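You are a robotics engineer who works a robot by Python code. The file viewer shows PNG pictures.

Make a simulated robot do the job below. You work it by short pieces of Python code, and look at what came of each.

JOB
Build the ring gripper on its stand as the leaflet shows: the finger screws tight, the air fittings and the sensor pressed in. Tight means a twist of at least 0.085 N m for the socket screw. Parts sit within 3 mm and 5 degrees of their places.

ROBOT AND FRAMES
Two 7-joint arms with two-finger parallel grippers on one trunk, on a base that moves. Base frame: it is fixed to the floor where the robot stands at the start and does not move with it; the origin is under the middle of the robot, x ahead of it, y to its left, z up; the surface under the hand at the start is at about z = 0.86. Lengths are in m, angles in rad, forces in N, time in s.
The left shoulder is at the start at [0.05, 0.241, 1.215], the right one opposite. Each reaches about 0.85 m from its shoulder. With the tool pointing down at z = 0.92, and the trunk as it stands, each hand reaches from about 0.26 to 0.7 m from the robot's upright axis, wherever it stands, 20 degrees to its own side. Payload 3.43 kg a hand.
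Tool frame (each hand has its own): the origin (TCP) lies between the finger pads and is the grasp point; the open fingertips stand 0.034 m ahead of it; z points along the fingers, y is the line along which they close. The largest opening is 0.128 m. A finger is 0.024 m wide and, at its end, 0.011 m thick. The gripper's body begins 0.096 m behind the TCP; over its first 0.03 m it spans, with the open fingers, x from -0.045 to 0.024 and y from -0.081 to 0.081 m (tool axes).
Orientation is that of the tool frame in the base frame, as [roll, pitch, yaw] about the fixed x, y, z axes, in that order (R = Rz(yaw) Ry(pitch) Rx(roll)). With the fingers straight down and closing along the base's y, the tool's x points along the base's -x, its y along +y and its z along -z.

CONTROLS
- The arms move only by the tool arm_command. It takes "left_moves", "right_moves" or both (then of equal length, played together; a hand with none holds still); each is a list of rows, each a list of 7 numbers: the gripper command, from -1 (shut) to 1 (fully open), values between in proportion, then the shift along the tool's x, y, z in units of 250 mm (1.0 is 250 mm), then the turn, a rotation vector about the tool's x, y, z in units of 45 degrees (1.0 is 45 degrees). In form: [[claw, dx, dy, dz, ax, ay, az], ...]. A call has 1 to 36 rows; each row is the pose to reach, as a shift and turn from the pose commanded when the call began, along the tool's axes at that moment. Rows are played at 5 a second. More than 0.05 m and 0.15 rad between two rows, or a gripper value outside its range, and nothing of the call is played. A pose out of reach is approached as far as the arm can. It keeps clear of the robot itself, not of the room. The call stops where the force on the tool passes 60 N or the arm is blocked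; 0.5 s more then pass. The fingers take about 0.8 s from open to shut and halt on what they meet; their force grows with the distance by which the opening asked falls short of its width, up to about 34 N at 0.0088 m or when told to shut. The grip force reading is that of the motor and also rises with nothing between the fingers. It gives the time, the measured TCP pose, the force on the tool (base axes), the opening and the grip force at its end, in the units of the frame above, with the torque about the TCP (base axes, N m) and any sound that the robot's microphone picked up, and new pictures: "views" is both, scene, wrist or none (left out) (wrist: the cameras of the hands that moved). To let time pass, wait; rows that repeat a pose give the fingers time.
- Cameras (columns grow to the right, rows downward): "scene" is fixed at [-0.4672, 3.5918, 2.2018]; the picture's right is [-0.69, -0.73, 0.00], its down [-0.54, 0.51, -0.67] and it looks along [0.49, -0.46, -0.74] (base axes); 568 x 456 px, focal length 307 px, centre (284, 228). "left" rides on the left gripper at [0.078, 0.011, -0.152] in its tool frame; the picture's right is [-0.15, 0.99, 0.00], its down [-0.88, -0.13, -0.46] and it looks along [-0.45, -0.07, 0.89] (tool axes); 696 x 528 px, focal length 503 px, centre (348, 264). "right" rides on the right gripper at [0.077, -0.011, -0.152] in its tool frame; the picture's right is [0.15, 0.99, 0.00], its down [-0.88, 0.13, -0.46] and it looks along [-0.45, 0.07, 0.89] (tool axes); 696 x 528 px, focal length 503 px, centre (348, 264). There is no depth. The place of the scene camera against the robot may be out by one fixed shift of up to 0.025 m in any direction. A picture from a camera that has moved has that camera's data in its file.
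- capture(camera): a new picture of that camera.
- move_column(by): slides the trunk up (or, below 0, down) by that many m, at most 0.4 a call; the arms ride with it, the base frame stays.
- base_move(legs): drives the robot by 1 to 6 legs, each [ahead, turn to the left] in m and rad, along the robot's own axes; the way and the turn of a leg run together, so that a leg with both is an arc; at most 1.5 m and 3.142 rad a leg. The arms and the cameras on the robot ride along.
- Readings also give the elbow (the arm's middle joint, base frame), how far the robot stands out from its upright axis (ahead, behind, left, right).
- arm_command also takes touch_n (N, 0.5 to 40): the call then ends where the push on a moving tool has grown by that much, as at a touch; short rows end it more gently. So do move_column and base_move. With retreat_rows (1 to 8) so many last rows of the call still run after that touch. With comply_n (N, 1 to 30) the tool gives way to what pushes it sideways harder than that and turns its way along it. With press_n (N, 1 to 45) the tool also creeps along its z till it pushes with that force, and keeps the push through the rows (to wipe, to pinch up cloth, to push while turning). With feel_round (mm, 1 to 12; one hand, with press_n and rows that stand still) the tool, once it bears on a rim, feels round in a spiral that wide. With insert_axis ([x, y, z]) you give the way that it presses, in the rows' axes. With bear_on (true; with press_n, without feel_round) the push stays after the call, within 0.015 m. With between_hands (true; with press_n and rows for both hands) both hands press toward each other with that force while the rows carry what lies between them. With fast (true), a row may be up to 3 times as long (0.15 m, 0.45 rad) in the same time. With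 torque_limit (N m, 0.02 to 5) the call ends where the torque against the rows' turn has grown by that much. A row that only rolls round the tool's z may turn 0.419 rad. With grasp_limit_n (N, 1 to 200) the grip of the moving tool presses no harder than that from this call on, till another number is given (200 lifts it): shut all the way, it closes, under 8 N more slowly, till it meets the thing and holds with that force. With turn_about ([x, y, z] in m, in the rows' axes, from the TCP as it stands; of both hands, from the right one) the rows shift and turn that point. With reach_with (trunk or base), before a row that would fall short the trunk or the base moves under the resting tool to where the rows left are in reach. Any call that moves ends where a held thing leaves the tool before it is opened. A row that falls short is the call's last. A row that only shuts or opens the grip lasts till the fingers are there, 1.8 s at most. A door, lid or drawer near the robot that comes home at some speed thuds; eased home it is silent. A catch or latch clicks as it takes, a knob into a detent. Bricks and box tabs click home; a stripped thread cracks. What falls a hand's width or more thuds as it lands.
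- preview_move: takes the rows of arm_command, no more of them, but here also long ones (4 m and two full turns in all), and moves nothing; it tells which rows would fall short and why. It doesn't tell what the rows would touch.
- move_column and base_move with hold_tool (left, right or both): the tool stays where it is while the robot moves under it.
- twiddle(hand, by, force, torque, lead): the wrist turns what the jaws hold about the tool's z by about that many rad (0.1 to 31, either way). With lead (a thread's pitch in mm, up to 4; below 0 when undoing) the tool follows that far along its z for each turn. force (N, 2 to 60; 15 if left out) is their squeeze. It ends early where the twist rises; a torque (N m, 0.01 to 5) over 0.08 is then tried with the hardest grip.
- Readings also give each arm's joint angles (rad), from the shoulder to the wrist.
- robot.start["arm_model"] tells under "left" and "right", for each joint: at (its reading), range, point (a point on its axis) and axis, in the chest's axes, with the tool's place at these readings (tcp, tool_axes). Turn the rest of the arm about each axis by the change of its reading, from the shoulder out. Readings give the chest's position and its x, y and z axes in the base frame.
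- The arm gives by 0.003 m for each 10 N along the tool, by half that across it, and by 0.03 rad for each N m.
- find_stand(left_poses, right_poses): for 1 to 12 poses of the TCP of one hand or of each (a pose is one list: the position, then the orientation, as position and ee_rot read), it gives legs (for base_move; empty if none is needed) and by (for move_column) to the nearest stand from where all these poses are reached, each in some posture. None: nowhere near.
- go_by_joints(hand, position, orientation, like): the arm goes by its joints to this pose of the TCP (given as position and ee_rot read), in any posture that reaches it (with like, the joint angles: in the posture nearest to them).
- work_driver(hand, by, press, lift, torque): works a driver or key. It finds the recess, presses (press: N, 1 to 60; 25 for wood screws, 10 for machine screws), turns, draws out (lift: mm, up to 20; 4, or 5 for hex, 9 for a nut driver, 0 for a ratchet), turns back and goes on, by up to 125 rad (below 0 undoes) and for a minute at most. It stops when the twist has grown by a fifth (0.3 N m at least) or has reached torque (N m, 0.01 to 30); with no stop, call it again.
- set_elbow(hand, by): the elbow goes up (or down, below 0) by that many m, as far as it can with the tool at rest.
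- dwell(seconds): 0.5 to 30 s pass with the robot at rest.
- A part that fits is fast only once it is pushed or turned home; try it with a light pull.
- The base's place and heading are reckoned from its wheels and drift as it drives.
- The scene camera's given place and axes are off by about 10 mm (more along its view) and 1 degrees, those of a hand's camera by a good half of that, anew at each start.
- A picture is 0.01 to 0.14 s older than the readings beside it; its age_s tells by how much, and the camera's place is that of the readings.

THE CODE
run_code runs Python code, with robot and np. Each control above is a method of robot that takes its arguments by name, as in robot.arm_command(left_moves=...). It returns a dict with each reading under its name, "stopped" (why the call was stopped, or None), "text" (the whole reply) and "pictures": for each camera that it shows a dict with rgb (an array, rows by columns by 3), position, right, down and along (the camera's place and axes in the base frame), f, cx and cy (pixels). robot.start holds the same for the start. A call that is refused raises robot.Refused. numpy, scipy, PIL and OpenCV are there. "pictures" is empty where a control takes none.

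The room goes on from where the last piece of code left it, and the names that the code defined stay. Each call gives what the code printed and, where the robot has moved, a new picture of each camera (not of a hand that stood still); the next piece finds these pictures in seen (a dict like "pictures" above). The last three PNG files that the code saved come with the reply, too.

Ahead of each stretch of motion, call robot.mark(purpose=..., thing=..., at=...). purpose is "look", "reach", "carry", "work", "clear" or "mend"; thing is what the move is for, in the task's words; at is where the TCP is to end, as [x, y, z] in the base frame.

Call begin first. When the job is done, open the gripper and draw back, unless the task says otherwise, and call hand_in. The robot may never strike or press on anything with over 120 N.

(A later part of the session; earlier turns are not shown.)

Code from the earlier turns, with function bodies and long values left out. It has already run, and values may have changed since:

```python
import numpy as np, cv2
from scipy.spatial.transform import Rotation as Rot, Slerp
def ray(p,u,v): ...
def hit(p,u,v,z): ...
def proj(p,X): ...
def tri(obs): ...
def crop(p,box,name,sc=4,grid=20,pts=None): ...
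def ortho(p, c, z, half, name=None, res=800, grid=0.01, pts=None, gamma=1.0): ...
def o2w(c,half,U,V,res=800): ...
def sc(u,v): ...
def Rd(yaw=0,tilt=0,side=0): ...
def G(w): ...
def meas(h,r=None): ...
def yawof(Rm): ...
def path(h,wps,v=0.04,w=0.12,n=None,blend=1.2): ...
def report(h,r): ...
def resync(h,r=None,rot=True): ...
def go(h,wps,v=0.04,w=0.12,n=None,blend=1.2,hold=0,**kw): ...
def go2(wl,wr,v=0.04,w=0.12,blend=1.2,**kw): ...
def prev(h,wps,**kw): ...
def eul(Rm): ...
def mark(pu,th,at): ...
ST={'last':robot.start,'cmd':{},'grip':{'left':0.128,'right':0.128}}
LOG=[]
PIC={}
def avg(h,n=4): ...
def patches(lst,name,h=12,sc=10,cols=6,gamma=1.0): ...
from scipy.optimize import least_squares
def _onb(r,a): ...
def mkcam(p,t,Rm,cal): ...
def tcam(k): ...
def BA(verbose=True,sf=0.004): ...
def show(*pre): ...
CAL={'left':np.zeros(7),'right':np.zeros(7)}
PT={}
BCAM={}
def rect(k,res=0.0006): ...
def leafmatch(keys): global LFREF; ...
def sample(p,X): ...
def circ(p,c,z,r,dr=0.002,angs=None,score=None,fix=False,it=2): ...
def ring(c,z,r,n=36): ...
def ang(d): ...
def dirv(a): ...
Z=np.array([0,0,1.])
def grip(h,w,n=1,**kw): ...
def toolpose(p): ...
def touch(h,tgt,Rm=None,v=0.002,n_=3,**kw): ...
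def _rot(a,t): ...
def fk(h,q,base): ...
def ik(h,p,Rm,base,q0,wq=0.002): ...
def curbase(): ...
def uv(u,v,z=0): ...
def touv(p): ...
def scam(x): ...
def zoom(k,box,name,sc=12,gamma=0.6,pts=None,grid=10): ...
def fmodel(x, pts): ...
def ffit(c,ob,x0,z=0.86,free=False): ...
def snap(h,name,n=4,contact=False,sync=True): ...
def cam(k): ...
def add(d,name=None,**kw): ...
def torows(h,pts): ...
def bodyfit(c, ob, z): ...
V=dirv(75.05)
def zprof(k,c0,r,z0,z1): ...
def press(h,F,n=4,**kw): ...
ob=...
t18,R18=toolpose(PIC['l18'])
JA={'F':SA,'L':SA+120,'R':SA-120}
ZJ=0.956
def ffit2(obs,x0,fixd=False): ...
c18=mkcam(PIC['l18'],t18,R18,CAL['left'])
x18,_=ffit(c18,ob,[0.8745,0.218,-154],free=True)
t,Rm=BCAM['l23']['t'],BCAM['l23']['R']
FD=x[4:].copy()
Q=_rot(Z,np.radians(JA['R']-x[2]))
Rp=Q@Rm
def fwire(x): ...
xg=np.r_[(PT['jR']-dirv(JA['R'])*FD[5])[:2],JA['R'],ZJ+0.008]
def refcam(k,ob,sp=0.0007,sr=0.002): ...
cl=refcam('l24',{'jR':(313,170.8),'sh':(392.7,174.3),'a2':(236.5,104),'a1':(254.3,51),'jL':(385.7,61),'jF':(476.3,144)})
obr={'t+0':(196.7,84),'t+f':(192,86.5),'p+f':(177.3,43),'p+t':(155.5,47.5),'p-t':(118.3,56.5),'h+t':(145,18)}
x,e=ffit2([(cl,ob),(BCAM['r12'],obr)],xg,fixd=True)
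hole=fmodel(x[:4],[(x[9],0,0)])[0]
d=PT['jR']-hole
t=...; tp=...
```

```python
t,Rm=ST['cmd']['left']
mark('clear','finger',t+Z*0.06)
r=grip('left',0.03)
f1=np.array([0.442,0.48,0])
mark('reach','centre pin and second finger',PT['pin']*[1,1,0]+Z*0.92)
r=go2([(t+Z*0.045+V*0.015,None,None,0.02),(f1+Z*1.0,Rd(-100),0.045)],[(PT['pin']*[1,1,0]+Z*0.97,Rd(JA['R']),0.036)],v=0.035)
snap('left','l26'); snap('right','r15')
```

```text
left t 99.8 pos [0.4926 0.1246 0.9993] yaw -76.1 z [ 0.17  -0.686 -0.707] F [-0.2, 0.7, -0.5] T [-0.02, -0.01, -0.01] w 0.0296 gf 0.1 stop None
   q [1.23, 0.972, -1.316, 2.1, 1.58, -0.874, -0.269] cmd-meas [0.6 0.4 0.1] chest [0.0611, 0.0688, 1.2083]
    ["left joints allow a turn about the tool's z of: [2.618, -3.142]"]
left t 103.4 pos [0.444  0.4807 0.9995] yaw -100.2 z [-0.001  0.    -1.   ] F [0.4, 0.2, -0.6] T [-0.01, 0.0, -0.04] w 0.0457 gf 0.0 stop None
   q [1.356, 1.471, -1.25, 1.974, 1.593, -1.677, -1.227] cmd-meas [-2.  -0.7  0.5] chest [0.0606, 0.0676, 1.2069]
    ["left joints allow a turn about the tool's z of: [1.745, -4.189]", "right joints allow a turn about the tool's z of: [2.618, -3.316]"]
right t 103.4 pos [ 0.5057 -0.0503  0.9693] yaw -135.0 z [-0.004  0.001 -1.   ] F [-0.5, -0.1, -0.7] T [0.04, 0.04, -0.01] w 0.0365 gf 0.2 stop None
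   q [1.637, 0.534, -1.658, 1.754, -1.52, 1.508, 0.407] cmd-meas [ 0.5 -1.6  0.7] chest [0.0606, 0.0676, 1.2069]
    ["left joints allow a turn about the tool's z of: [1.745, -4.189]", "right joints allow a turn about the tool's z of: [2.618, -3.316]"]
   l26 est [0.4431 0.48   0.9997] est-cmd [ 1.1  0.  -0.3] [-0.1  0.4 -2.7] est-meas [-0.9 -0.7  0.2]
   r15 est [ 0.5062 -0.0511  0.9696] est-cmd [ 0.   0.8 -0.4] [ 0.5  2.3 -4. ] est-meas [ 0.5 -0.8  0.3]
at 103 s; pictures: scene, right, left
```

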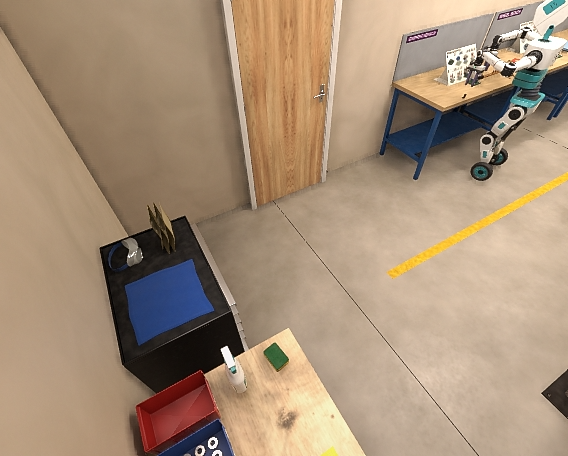

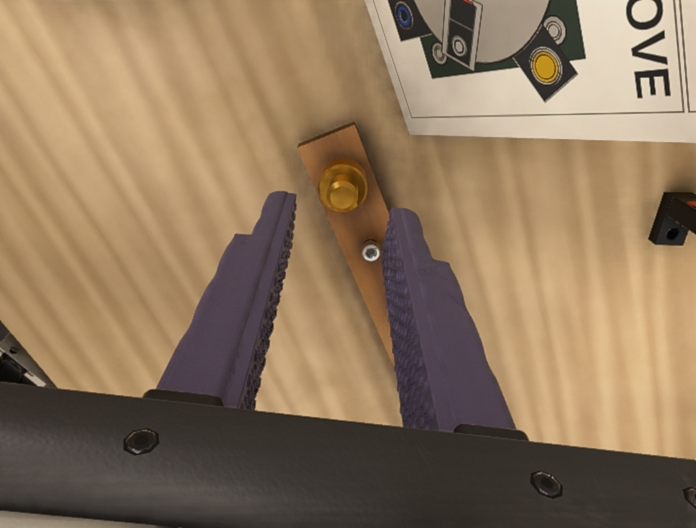

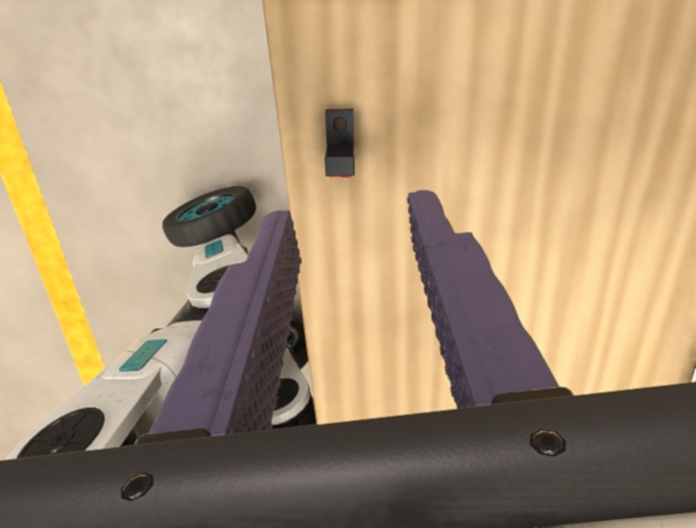

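```python
add({'pin':[('r15',341.7,199)],'sc1':[('r15',371,253.5)],'lfBR':[('r15',410,134)]},'c.png')
BA(False); show('pin','sc','j')
c=BCAM['r15']; P_=PT['pin']
zoom('r15',(295,140,395,275),'a.png',sc=8,pts=proj(c,np.r_[ring(P_,P_[2],0.006),ring(P_,0.884,0.012)]))
ob1={'t-0':(326,109.3),'t+0':(353.7,108.3),'h-t':(325,175.7),'h+t':(354.3,175),'p-t':(325,157),'p+t':(354.3,156),'s0f':(339.5,124)}
x1,e=ffit(cam('l26'),ob1,[0.44,0.48,75]); print(x1,e)
zoom('l26',(305,100,375,185),'b.png',sc=10,pts=proj(cam('l26'),fwire([*x1,0.86])))
c=BCAM['l19']; zoom('l19',(460,150,535,270),'d.png',sc=9,gamma=0.9,pts=proj(c,np.r_[ring(P_,P_[2],0.006,12),ring(P_,0.884,0.012,12),ring(P_,0.87,0.012,12),ring(PT['sc1'],PT['sc1'][2],0.0045,12)]))
```

```text
sc3 [ 0.4734 -0.174   0.8775]
sc2 [ 0.4843 -0.1332  0.8779]
sc1 [ 0.4952 -0.0927  0.8777]
jR [0.4846 0.0978 0.9561]
jL [0.5022 0.1648 0.9558]
pin [ 0.506  -0.0519  0.8982]
jF [0.5512 0.1159 0.9554]
[ 0.4371  0.4822 71.784 ] [ 27.2  -0.5 -27.1   0.8  29.    0.3 -28.8   1.2  28.9  -0.3 -29.4   1.
   0.3  -0.4]
at 103 s; pictures: a.png, b.png, d.png
```

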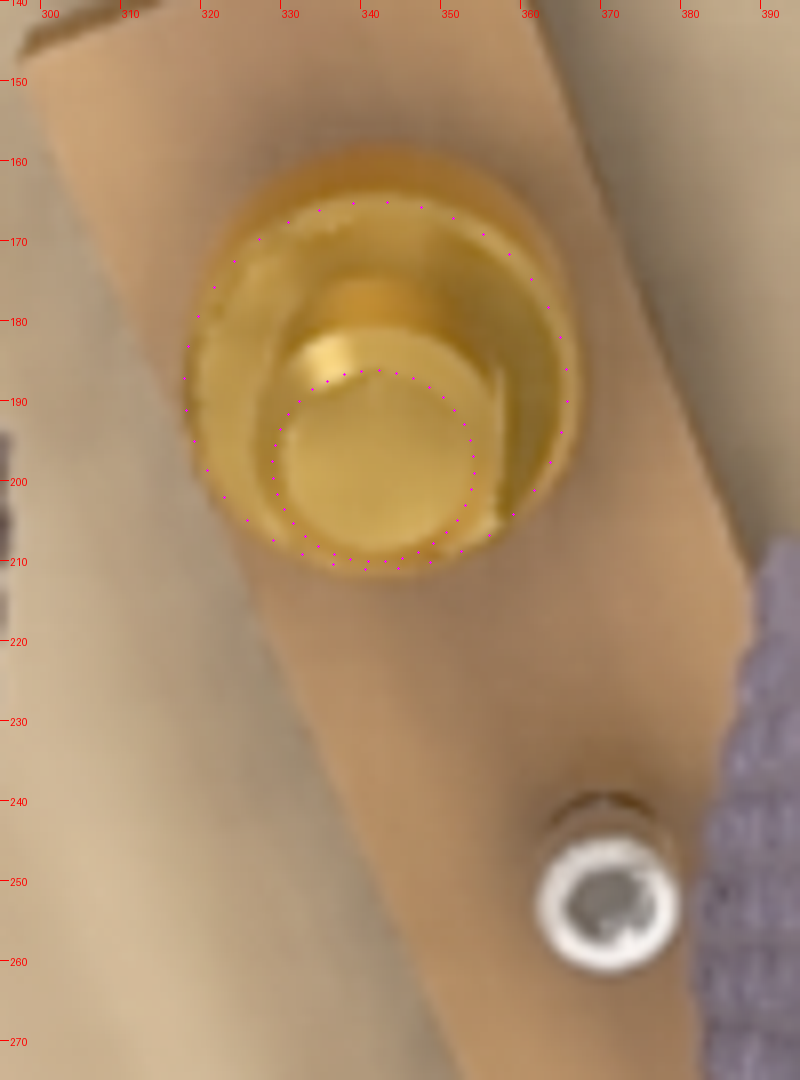

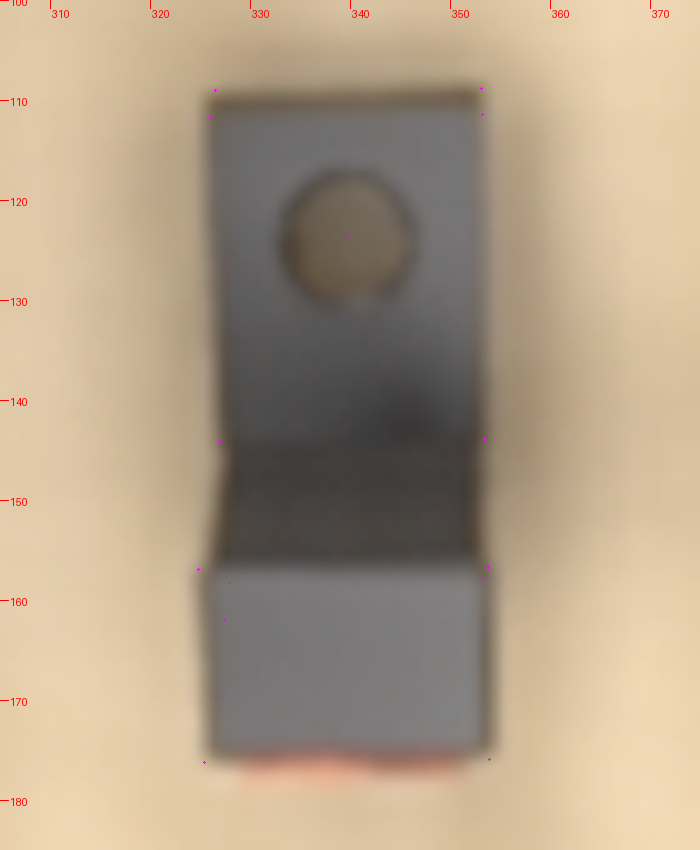

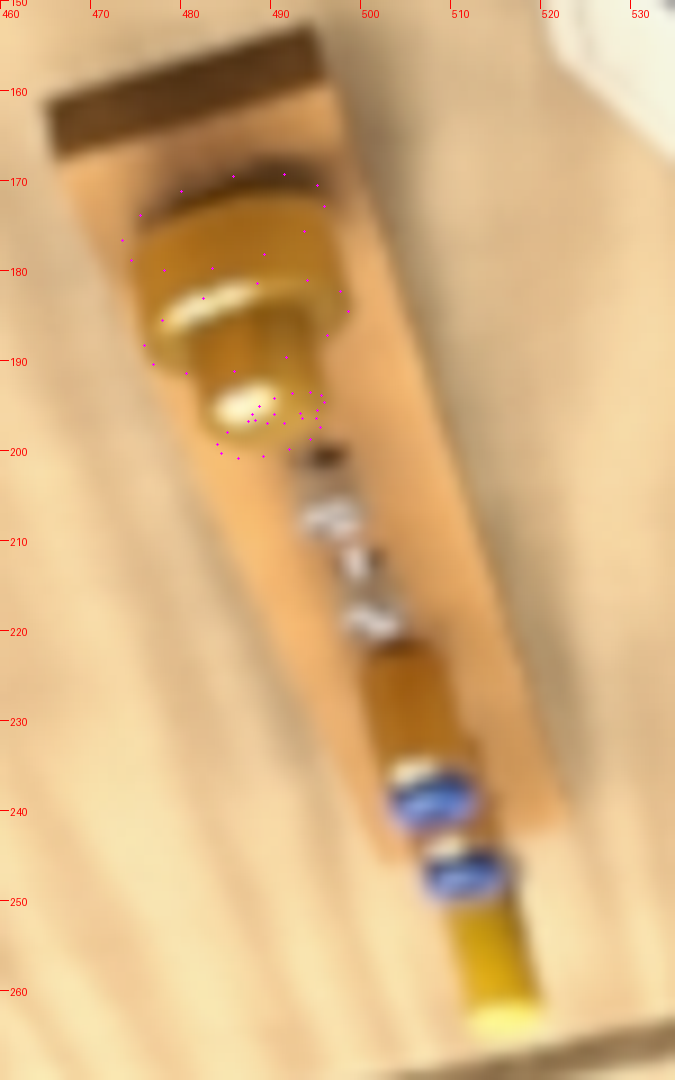

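```python
sw=lambda ob:{k[0]+{'+':'-','-':'+','0':'0'}[k[1]]+k[2]:v for k,v in ob.items()}
x1,e=ffit(cam('l26'),sw(ob1),[0.44,0.48,75]); print(x1,e)
tl=fmodel([*x1,0.909],[(0.008,0,0)])[0]; tr=PT['pin']*[1,1,0]+Z*0.9215
ST['cmd']['right']=(BCAM['r15']['t'],BCAM['r15']['R'])
r=go2([(tl,Rd(x1[2]-180),0.032)],[(tr,Rd(JA['R']),0.03)],v=0.018)
snap('left','l27'); snap('right','r16')
def grip2(wl,wr,n=1,**kw):
    r=robot.arm_command(left_moves=[[G(wl),0,0,0,0,0,0]]*n,right_moves=[[G(wr),0,0,0,0,0,0]]*n,**kw); ST['last']=r; LOG.append(r); ST['grip']={'left':wl,'right':wr}; report('left',r); report('right',r); return r
r=grip2(0,0,2,grasp_limit_n=200)
snap('left','l28',sync=False); snap('right','r17',sync=False)
zoom('l28',(300,150,410,290),'a.png',sc=7,pts=proj(cam('l28'),fwire([*x1,0.86])))
zoom('r17',(290,160,400,280),'b.png',sc=7,pts=proj(cam('r17'),np.r_[ring(P_,P_[2],0.006),ring(P_,0.884,0.0125)]))
```

```text
[ 0.4373  0.4824 72.233 ] [ 0.4 -0.4 -0.7  0.1  0.7  0.3 -0.1  0.5 -0.1 -0.2 -0.4  0.3  0.2 -0.7]
left t 105.4 pos [0.439  0.4921 0.9094] yaw -107.7 z [-0.002 -0.006 -1.   ] F [1.1, 0.1, -0.3] T [0.04, 0.0, -0.01] w 0.0336 gf 0.0 stop None
   q [1.175, 1.487, -1.356, 1.944, 1.48, -1.415, -1.395] cmd-meas [ 0.7 -2.1 -0.4] chest [0.0607, 0.0676, 1.2069]
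    ["left joints allow a turn about the tool's z of: [1.571, -4.363]", "right joints allow a turn about the tool's z of: [2.618, -3.316]"]
right t 105.4 pos [ 0.5054 -0.052   0.9229] yaw -134.6 z [ 0.    -0.003 -1.   ] F [0.5, 0.0, -0.2] T [0.0, 0.01, 0.02] w 0.031 gf 0.0 stop None
   q [1.557, 0.527, -1.709, 1.747, -1.611, 1.435, 0.407] cmd-meas [ 0.6  0.1 -1.4] chest [0.0607, 0.0676, 1.2069]
    ["left joints allow a turn about the tool's z of: [1.571, -4.363]", "right joints allow a turn about the tool's z of: [2.618, -3.316]"]
   l27 est [0.4394 0.4906 0.9093] est-cmd [-0.3  0.6  0.3] [-4.2  1.5  0.4] est-meas [ 0.4 -1.5 -0.1]
   r16 est [ 0.5056 -0.0518  0.9225] est-cmd [-0.4  0.1  1. ] [-3.  -0.4  2.3] est-meas [ 0.2  0.2 -0.4]
left t 106.6 pos [0.439  0.4919 0.9095] yaw -107.7 z [-0.001 -0.006 -1.   ] F [-0.4, 0.1, 0.8] T [0.0, 0.03, -0.03] w 0.0151 gf 33.7 stop None
   q [1.176, 1.487, -1.356, 1.946, 1.48, -1.415, -1.393] cmd-meas [ 0.4 -1.3 -0.2] chest [0.0607, 0.0675, 1.2069]
    ["left joints allow a turn about the tool's z of: [1.571, -4.363]", "right joints allow a turn about the tool's z of: [2.618, -3.316]"]
right t 106.6 pos [ 0.5054 -0.0522  0.9228] yaw -134.6 z [ 0.002 -0.005 -1.   ] F [-0.1, -0.5, 0.4] T [0.01, 0.02, 0.02] w 0.0139 gf 34.5 stop None
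   q [1.557, 0.527, -1.709, 1.747, -1.611, 1.435, 0.407] cmd-meas [ 0.2  0.4 -0.3] chest [0.0607, 0.0675, 1.2069]
    ["left joints allow a turn about the tool's z of: [1.571, -4.363]", "right joints allow a turn about the tool's z of: [2.618, -3.316]"]
   l28 est [0.4393 0.4907 0.9096] est-cmd [-0.1  0.   0.3] [-1.5  0.1  0.1] est-meas [ 0.3 -1.2  0.1]
   r17 est [ 0.5055 -0.052   0.9228] est-cmd [-0.1 -0.1  0.3] [-1.5 -0.7  0.7] est-meas [0.1 0.2 0. ]
at 107 s; pictures: scene, right, left, a.png, b.png
```

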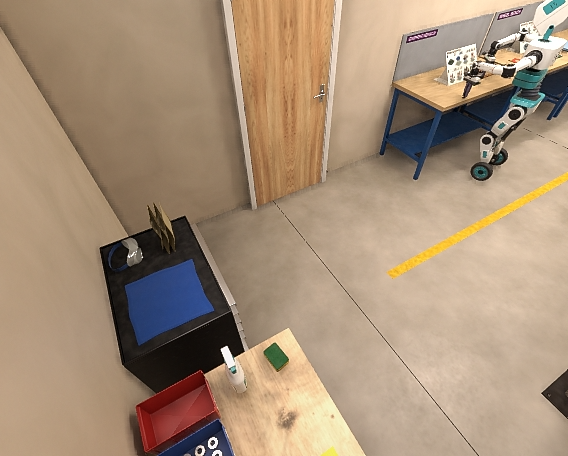

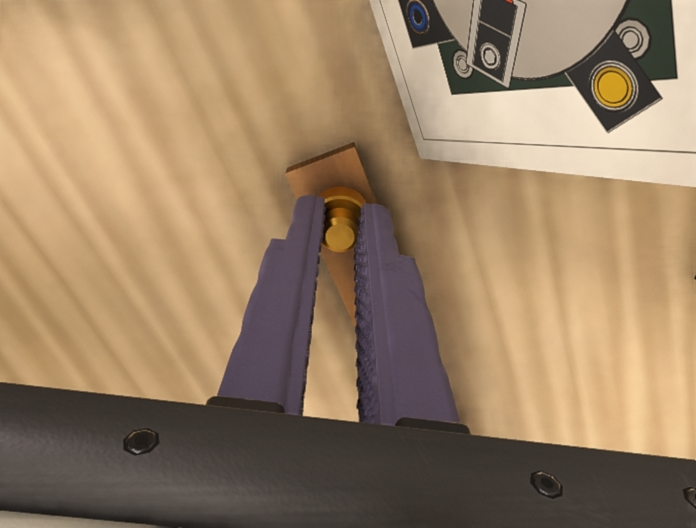

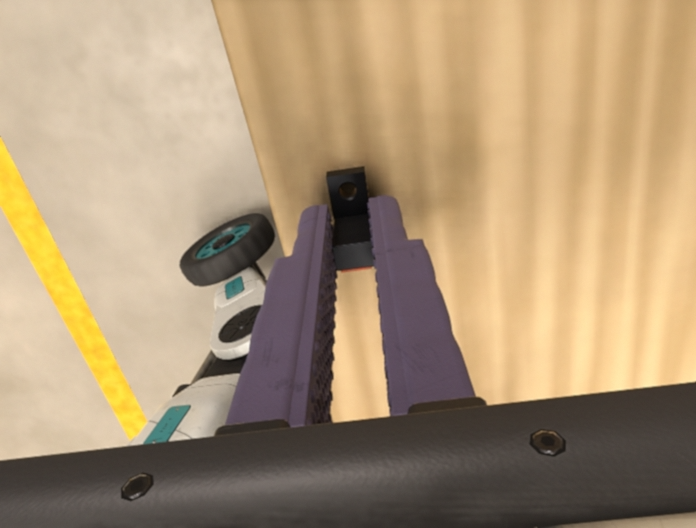

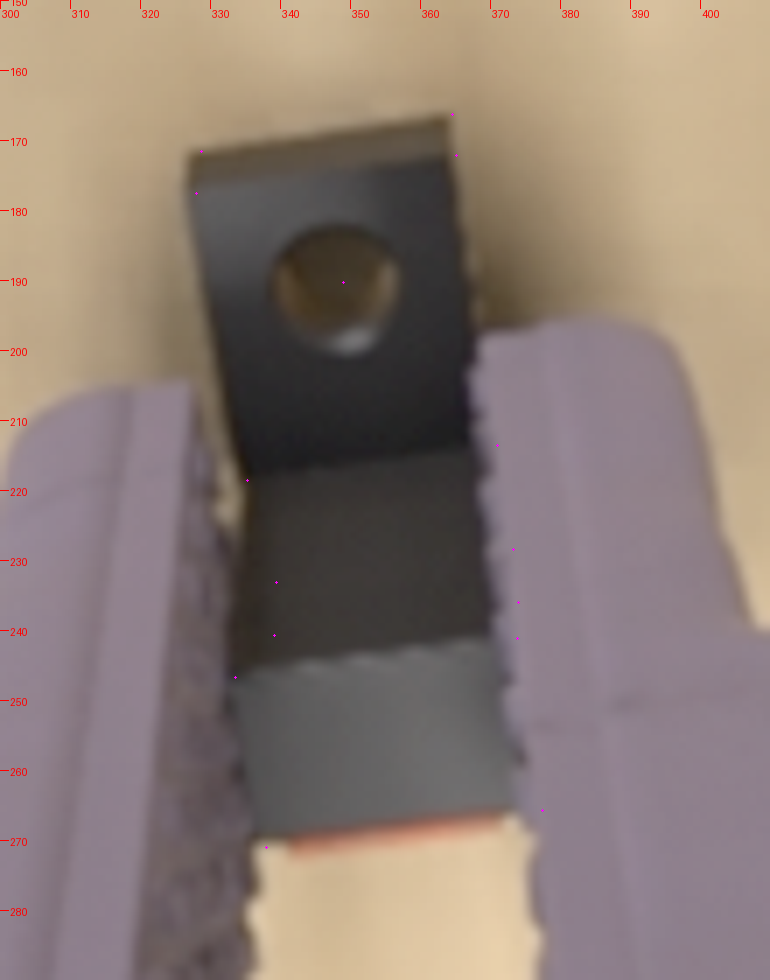

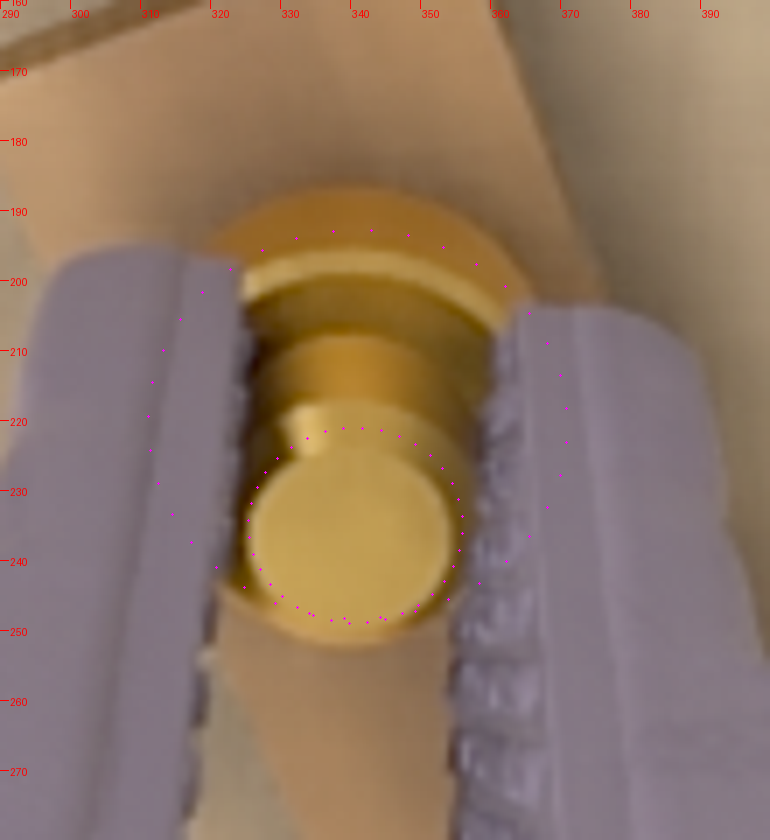

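```python
SC=np.mean([PT['jF'],PT['jL'],PT['jR']],0)*[1,1,0]; print(SC)
t17,R17=toolpose(PIC['r17']); pin_t=R17.T@(hit(cam('r17'),340,236.7,0.8982)-t17); print('pin in tool',pin_t)
Rp=Rd(JA['R']); tp=SC-Rp@(pin_t*[1,1,0])
tl=ST['cmd']['left'][0]; tr=ST['cmd']['right'][0]
mark('carry','centre pin',tp+Z*0.999)
r=go2([(tl+Z*0.025,None,None,0.009),([0.43,0.30,1.11],Rd(-105))],[(tr+Z*0.025,None,None,0.008),(tr+Z*0.11+V*0.03,None),(tp+Z*1.075-V*0.045,Rp),(tp+Z*1.075,Rp,None,0.02),(tp+Z*1.02,None,None,0.014)],v=0.03)
snap('left','l29'); snap('right','r18')
zoom('r18',(230,90,470,330),'a.png',sc=4,gamma=1,grid=20)
u_,v_=proj(cam('l29'),SC+Z*0.96).astype(int); print(u_,v_); zoom('l29',(u_-70,v_-70,u_+70,v_+70),'b.png',sc=7,gamma=1)
```

```text
[0.5127 0.1262 0.    ]
pin in tool [-0.0002  0.      0.0246]
left t 110.8 pos [0.4293 0.3003 1.1096] yaw -105.2 z [-0.004 -0.003 -1.   ] F [0.1, -0.1, -0.7] T [-0.01, 0.0, -0.01] w 0.0151 gf 33.9 stop None
   q [1.766, 1.007, -1.316, 2.089, 1.883, -1.874, -0.665] cmd-meas [ 0.7 -0.3  0.4] chest [0.0611, 0.0674, 1.2096]
    ["left joints allow a turn about the tool's z of: [2.269, -3.665]", "right joints allow a turn about the tool's z of: [2.793, -3.491]"]
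right t 110.8 pos [0.5118 0.1256 1.0188] yaw -134.6 z [-0.     0.005 -1.   ] F [-0.8, 1.0, 0.2] T [-0.03, -0.02, -0.02] w 0.0139 gf 33.3 stop None
   q [1.712, -0.01, -1.606, 1.311, -1.422, 1.567, 0.501] cmd-meas [0.9 0.7 1.2] chest [0.0611, 0.0674, 1.2096]
    ["left joints allow a turn about the tool's z of: [2.269, -3.665]", "right joints allow a turn about the tool's z of: [2.793, -3.491]"]
   l29 est [0.4294 0.2995 1.1094] est-cmd [-0.6 -0.5 -0.6] [-2.3  2.3 -1.3] est-meas [ 0.1 -0.8 -0.2]
   r18 est [0.5128 0.126  1.0195] est-cmd [ 0.  -0.3 -0.5] [3.2 0.4 2. ] est-meas [1.  0.4 0.7]
552 324
at 111 s; pictures: scene, right, left, a.png, b.png
```

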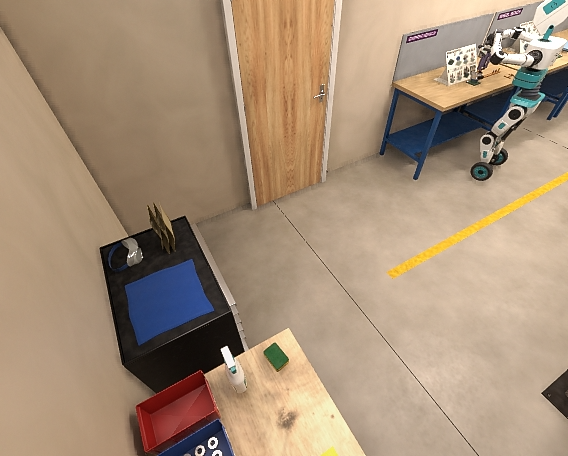

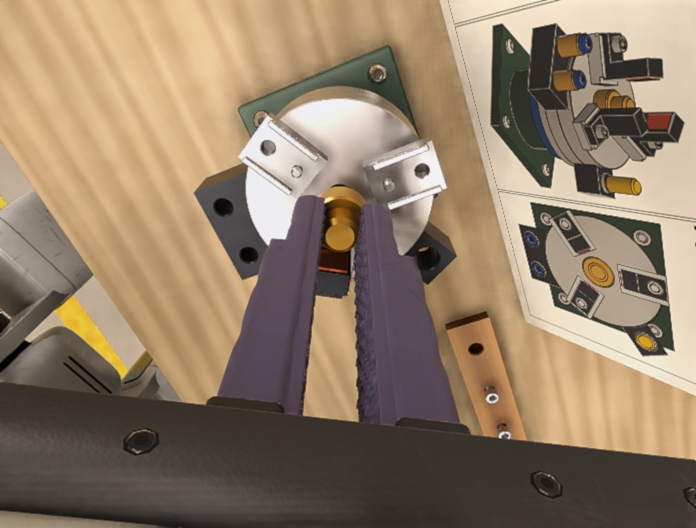

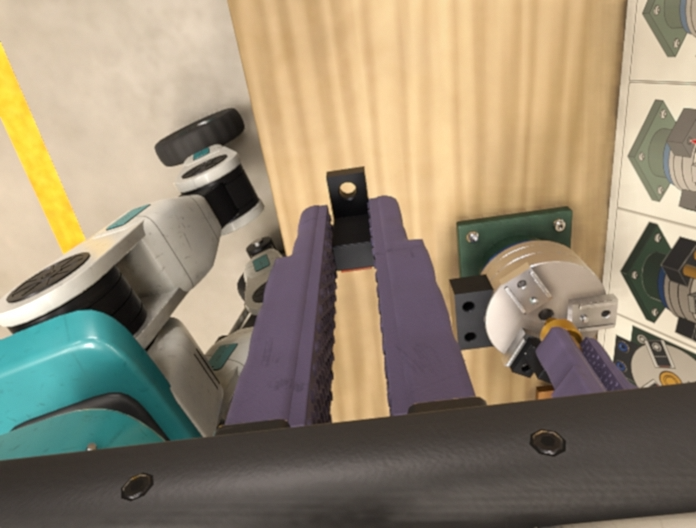

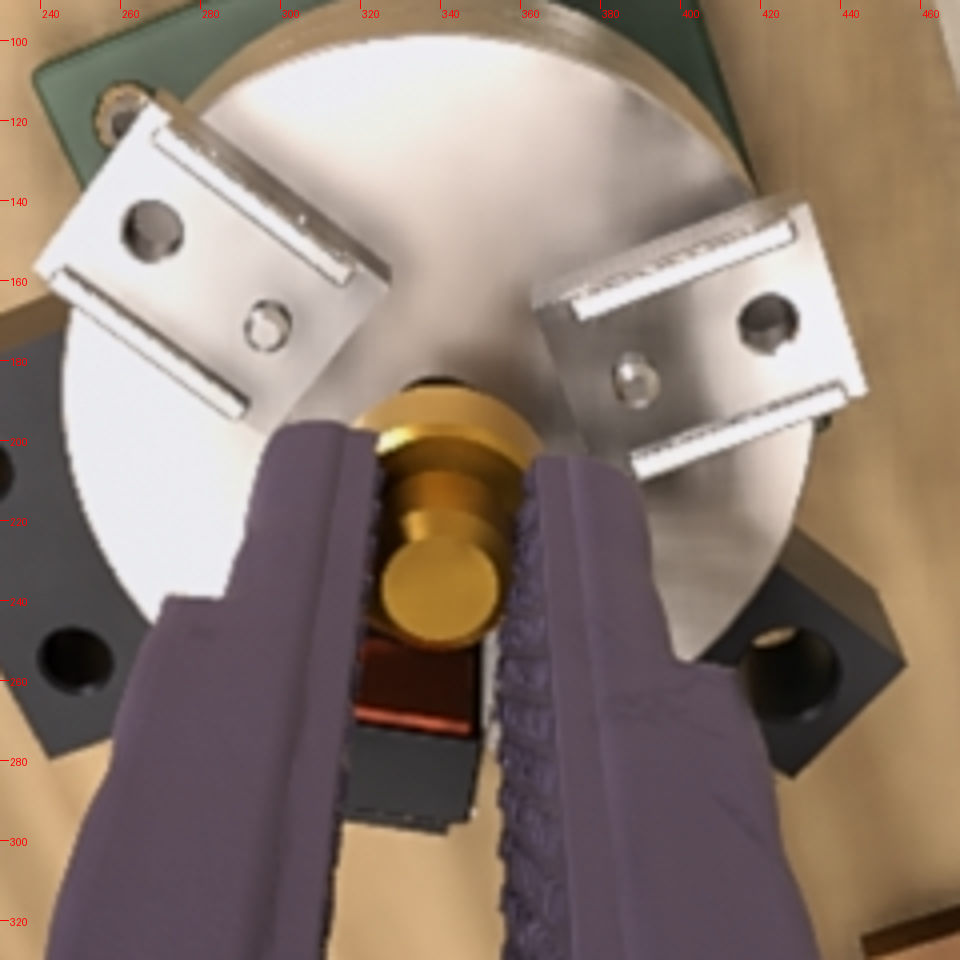

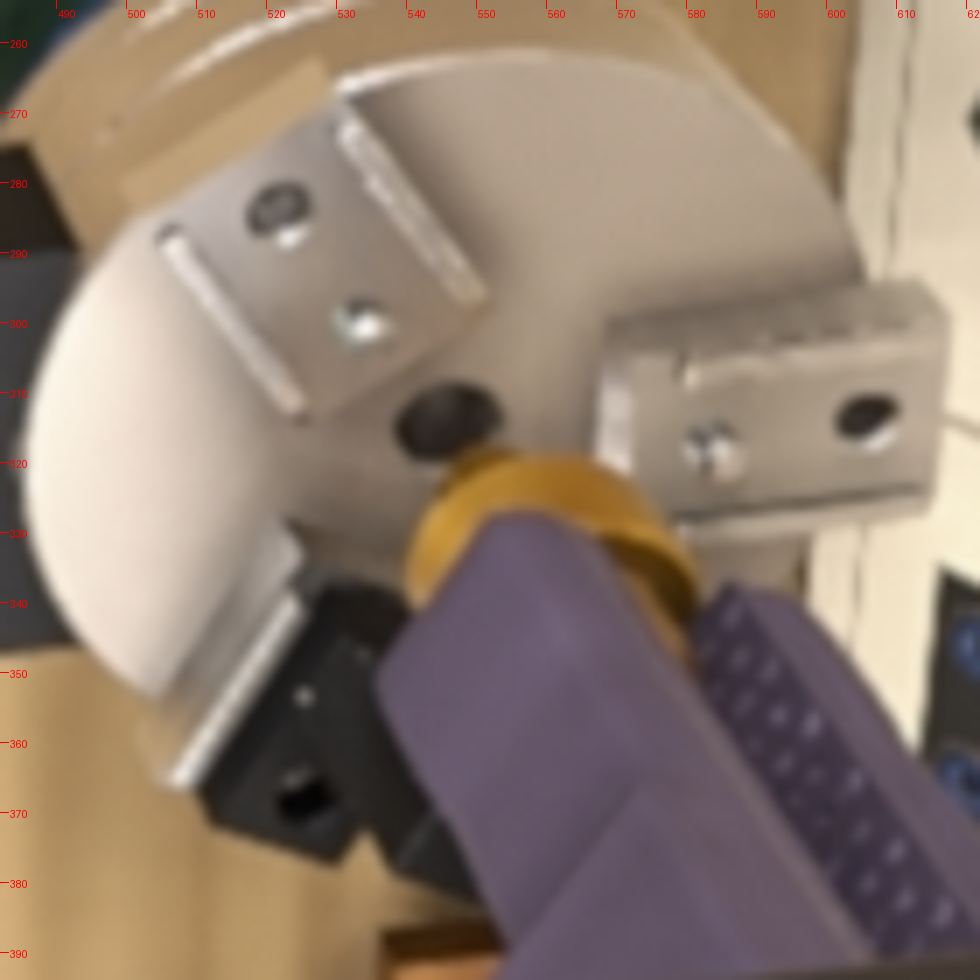

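```python
add({'jL':[('r18',268,147.5),('l29',522,284.7)],'jF':[('r18',422,170.8),('l29',606.2,314.7)],'a1':[('r18',223,207.3),('l29',468.7,306.3)],'a2':[('r18',248.7,255.3),('l29',469,337.3)],'sh':[('r18',427.3,259)]})
BA(False); show('j','a','sh'); SC=np.mean([PT['jF'],PT['jL'],PT['jR']],0)*[1,1,0]
c=BCAM['r18']; ST['cmd']['right']=(c['t'],c['R']); print(c['t'],SC)
tp=SC-Rp@(pin_t*[1,1,0])
r=go('right',[(tp+Z*1.014,Rp)],v=0.003,blend=0.3)
r=touch('right',tp+Z*0.9935,v=0.002,n_=3)
snap('right','r19',contact=True,sync=False); snap('left','l30')
zoom('l30',(u_-70,v_-70,u_+70,v_+70),'b.png',sc=7,gamma=1)
```

```text
jR [0.4845 0.0978 0.9561]
jL [0.502  0.1649 0.9559]
a1 [0.4618 0.1542 0.9435]
a2 [0.4548 0.127  0.9438]
sh [0.5278 0.0714 0.9443]
jF [0.5512 0.116  0.9555]
[0.5131 0.1256 1.0194] [0.5126 0.1262 0.    ]
right t 111.9 pos [0.512  0.1262 1.0137] yaw -134.9 z [ 0.    -0.002 -1.   ] F [0.2, -1.1, -1.1] T [0.01, -0.02, -0.01] w 0.0139 gf 33.7 stop None
   q [1.707, -0.019, -1.614, 1.304, -1.428, 1.566, 0.508] cmd-meas [0.7 0.2 0.3] chest [0.061, 0.0671, 1.2096]
    ["right joints allow a turn about the tool's z of: [2.443, -3.491]"]
right t 114.8 pos [0.5125 0.1267 0.9957] yaw -134.9 z [ 0.    -0.002 -1.   ] F [0.5, -0.2, 1.4] T [-0.03, -0.04, 0.01] w 0.0139 gf 34.4 stop stopped in row 11 (right hand): the force on the tool changed by as much as was asked; the commanded pose now lies on the row's line, as far along as the tool got
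   q [1.679, -0.021, -1.635, 1.309, -1.45, 1.538, 0.511] cmd-meas [ 0.2 -0.3 -2.2] chest [0.0608, 0.0673, 1.2095]
    ["right joints allow a turn about the tool's z of: [2.443, -3.491]", "stopped in row 11 (right hand): the force on the tool changed by as much as was asked; the commanded pose now lies on the row's line, as far along as the tool got"]
   RESYNC
   r19 est [0.5126 0.1274 0.9959] est-cmd [-0.1  1.   0.2] [-2.6  0.2 -3.4] est-meas [0.1 0.7 0.2]
   l30 est [0.4288 0.2996 1.1097] est-cmd [-0.6  0.1  0.3] [ 4.1 -4.2 -0.7] est-meas [-0.1 -0.8 -0.4]
at 115 s; pictures: scene, right, b.png
```

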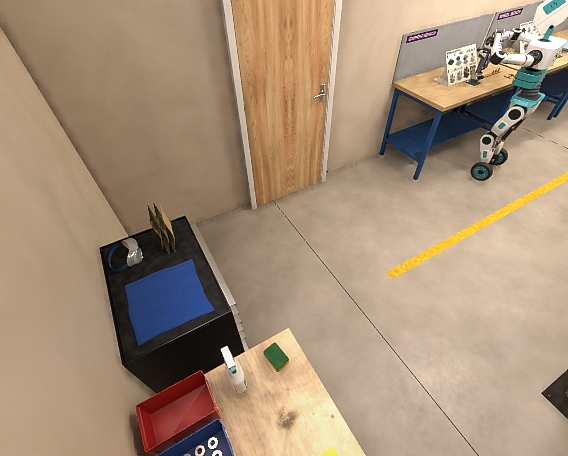

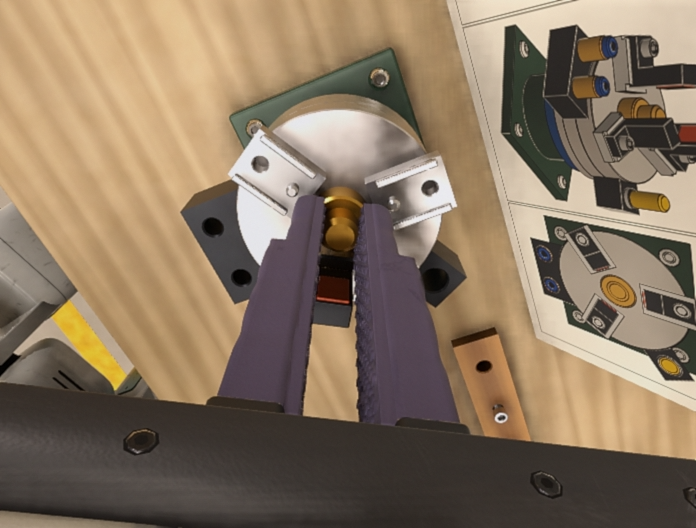

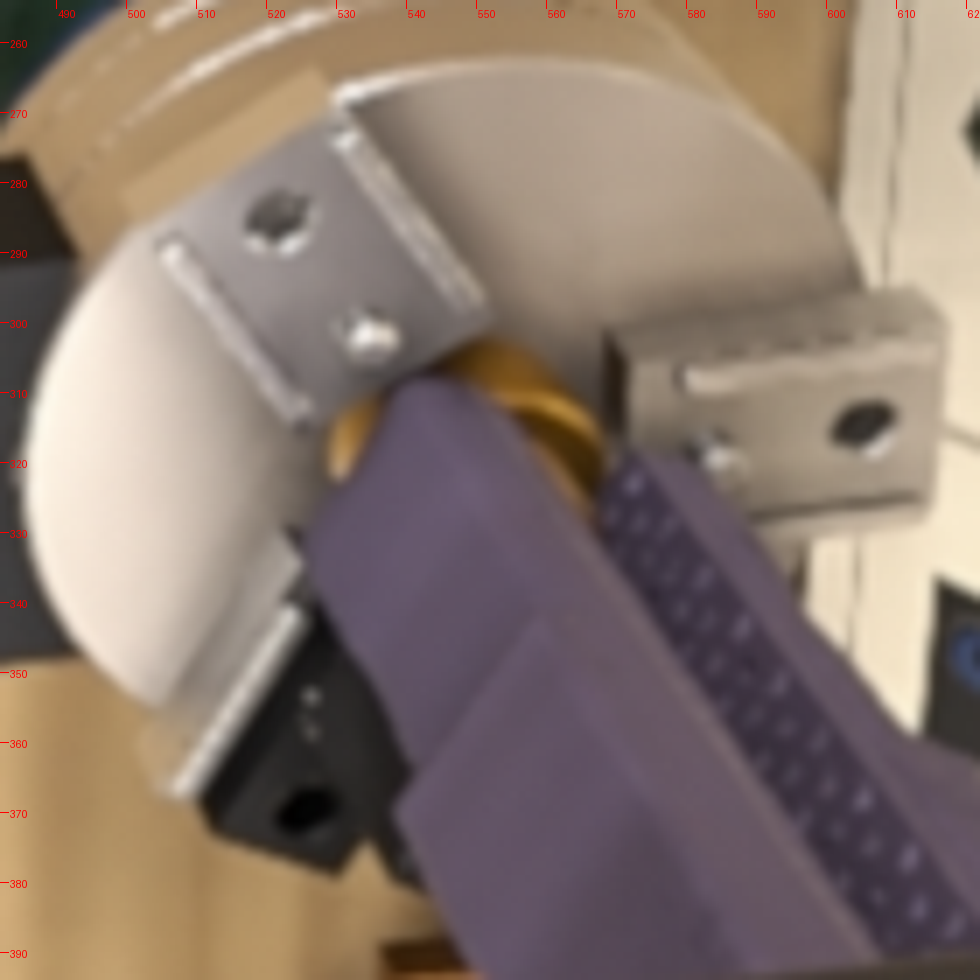

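```python
ob3={'t-0':(256.3,359),'t+f':(246,370),'h-0':(275,373),'p+t':(254.8,396.7),'h+t':(261.3,401.3),'s0f':(255.4,369.3)}
x3,e=ffit(cam('r0'),ob3,[0.65,-0.17,-120]); print(x3,e)
t28,R28=toolpose(PIC['l28']); c=mkcam(PIC['l28'],t28,R28,CAL['left'])
obh={'t+0':(326.7,171.3),'t-0':(364.2,166.3),'t+f':(326.3,177.3),'t-f':(364.7,171.7),'s0f':(348,191.3),'p+t':(332.3,246),'h+t':(336.5,270.5)}
xh,e=ffit(c,obh,x1); print(xh,e,yawof(R28))
hl=R28.T@(fmodel([*xh,0.86],[(FD[5],0,0)])[0]-t28); print('hole in tool',hl)
Q=_rot(Z,np.radians(JA['L']-(yawof(R28)+180))); RpL=Q@R28; tpL=PT['jL']-RpL@hl; print(tpL)
mark('clear','centre pin',SC+Z*1.06)
r=grip('right',0.022)
tr=ST['cmd']['right'][0]; tl=ST['cmd']['left'][0]; g3=fmodel([*x3,0.909],[(0.008,0,0)])[0]
mark('carry','second finger',tpL)
r=go2([(tl+[0.004,-0.004,0],None,None,0.001),(tpL+Z*0.06,RpL),(tpL+Z*0.011,None,None,0.016)],[(tr+Z*0.06,None,None,0.02),(uv(0.5,-0.02,1.04),None,0.036),(g3+Z*0.07,Rd(x3[2]),0.036,0.025)],v=0.04)
snap('left','l31'); snap('right','r20')
```

```text
[   0.6474   -0.1712 -128.7165] [ 0.2 -0.7  0.3  0.3  0.1 -0.2 -0.5 -0.4  0.2  0.3 -0.2  0.7]
[ 0.4368  0.4827 71.9527] [ 1.   0.1 -0.6 -0.   0.7 -0.  -0.6  0.3 -0.1 -1.2 -0.2  0.5 -0.   0.3] -107.73708546474057
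hole in tool [0.0137 0.0001 0.0495]
[0.5055 0.1519 1.0055]
right t 115.5 pos [0.5125 0.1267 0.9957] yaw -134.9 z [ 0.    -0.002 -1.   ] F [-0.2, 0.4, 0.1] T [-0.04, 0.04, 0.0] w 0.022 gf 0.0 stop None
   q [1.679, -0.021, -1.635, 1.309, -1.45, 1.538, 0.511] cmd-meas [ 0.2 -0.3  0. ] chest [0.0609, 0.0673, 1.2096]
    ["right joints allow a turn about the tool's z of: [2.443, -3.491]"]
left t 119.8 pos [0.5054 0.1519 1.0163] yaw -75.0 z [ 0.005 -0.001 -1.   ] F [0.1, 0.2, -0.5] T [-0.02, 0.0, -0.01] w 0.0151 gf 34.0 stop None
   q [1.642, 0.508, -1.518, 1.759, 1.644, -1.642, -0.028] cmd-meas [0.1 0.  0.2] chest [0.06, 0.068, 1.2076]
    ["left joints allow a turn about the tool's z of: [2.967, -2.967]", "right joints allow a turn about the tool's z of: [3.316, -2.618]"]
right t 119.8 pos [ 0.6427 -0.1781  0.9797] yaw -129.1 z [ 0.     0.003 -1.   ] F [0.7, 0.2, -0.3] T [-0.02, 0.01, -0.04] w 0.0353 gf 0.0 stop None
   q [1.62, 0.536, -1.637, 1.127, -1.513, 1.55, -0.323] cmd-meas [-0.3  0.7 -0.7] chest [0.06, 0.068, 1.2076]
    ["left joints allow a turn about the tool's z of: [2.967, -2.967]", "right joints allow a turn about the tool's z of: [3.316, -2.618]"]
   l31 est [0.5055 0.1518 1.0161] est-cmd [ 0.  -0.1 -0.4] [ 2.6 -2.3 -3.3] est-meas [ 0.1 -0.1 -0.2]
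   r20 est [ 0.6424 -0.1776  0.9793] est-cmd [ 0.1 -0.1  0.3] [ 1.4  0.4 -4. ] est-meas [-0.3  0.5 -0.4]
at 120 s; pictures: scene, right, left
```

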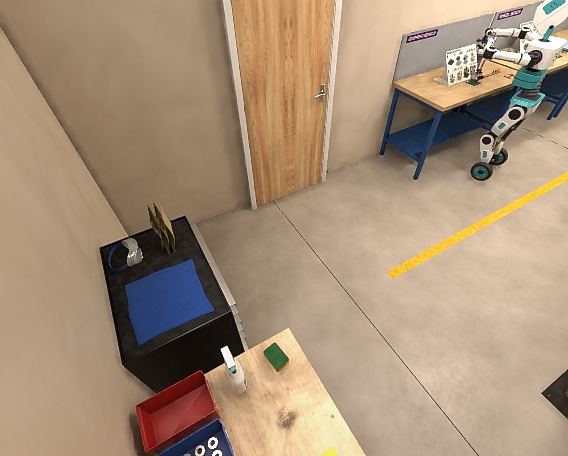

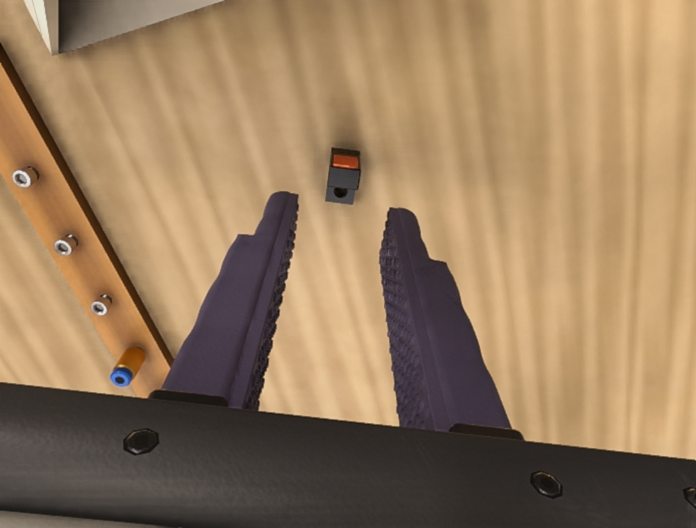

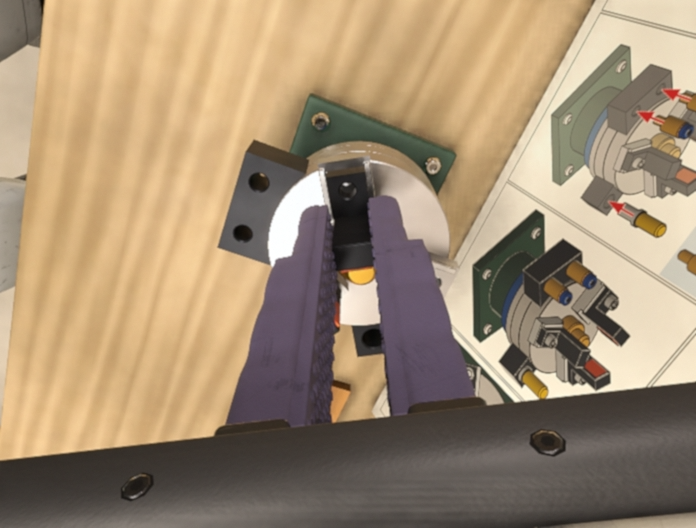

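```python
c=refcam('l31',{'a1':(259.3,182),'a2':(242.8,234),'st_b1':(321,121),'st_b2':(433,165.3)})
patches([('l31',259.3,182),('l31',242.8,234),('l31',348,191.3),('l31',321,121),('l31',433,165.3)],'c.png',h=15,sc=8,gamma=0.6)
print(c['t']+c['R']@hl-PT['jL']); ST['cmd']['left']=(c['t'],c['R'])
zoom('l31',(300,135,400,235),'a.png',sc=8,pts=proj(c,[PT['jL']+dirv(JA['L'])*0.008+dirv(JA['L']+90)*s*0.0117 for s in (-1,1)]))
r=go('left',[(tpL+Z*0.007,RpL)],v=0.002,blend=0.3)
r=touch('left',tpL-Z*0.002,v=0.0015,n_=3)
snap('left','l32',contact=True,sync=False); print('seat',tpL)
zoom('l32',(300,135,400,235),'b.png',sc=8)
```

```text
ref l31 [ 0.4  0.6  0.6 -0.6 -3.8 -1.9] [-0.9 -0.  -0.3 -0.7  0.7  0.4  0.8  0.4]
[0.0008 0.0006 0.0112]
left t 120.7 pos [0.5046 0.1523 1.0126] yaw -74.4 z [-0.001 -0.009 -1.   ] F [1.0, 0.6, -0.7] T [0.0, -0.02, 0.0] w 0.0151 gf 34.1 stop None
   q [1.632, 0.51, -1.52, 1.759, 1.642, -1.634, -0.023] cmd-meas [ 0.9 -0.4 -0.1] chest [0.0599, 0.0681, 1.2076]
    ["left joints allow a turn about the tool's z of: [2.967, -2.967]"]
left t 122.8 pos [0.5058 0.1527 1.0053] yaw -74.4 z [ 0.001 -0.008 -1.   ] F [-0.1, -0.8, 0.1] T [0.01, 0.0, 0.0] w 0.0151 gf 34.3 stop stopped in row 7 (left hand): the force on the tool changed by as much as was asked; the commanded pose now lies on the row's line, as far along as the tool got
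   q [1.62, 0.511, -1.525, 1.763, 1.628, -1.625, -0.023] cmd-meas [-0.3 -0.8 -1.8] chest [0.0598, 0.0681, 1.2076]
    ["left joints allow a turn about the tool's z of: [2.967, -2.967]", "stopped in row 7 (left hand): the force on the tool changed by as much as was asked; the commanded pose now lies on the row's line, as far along as the tool got"]
   RESYNC
   l32 est [0.505  0.1515 1.0056] est-cmd [-0.5 -0.4  0.3] [-2.5  2.   4.6] est-meas [-0.8 -1.2  0.3]
seat [0.5055 0.1519 1.0055]
at 123 s; pictures: scene, left, c.png, a.png, b.png
```

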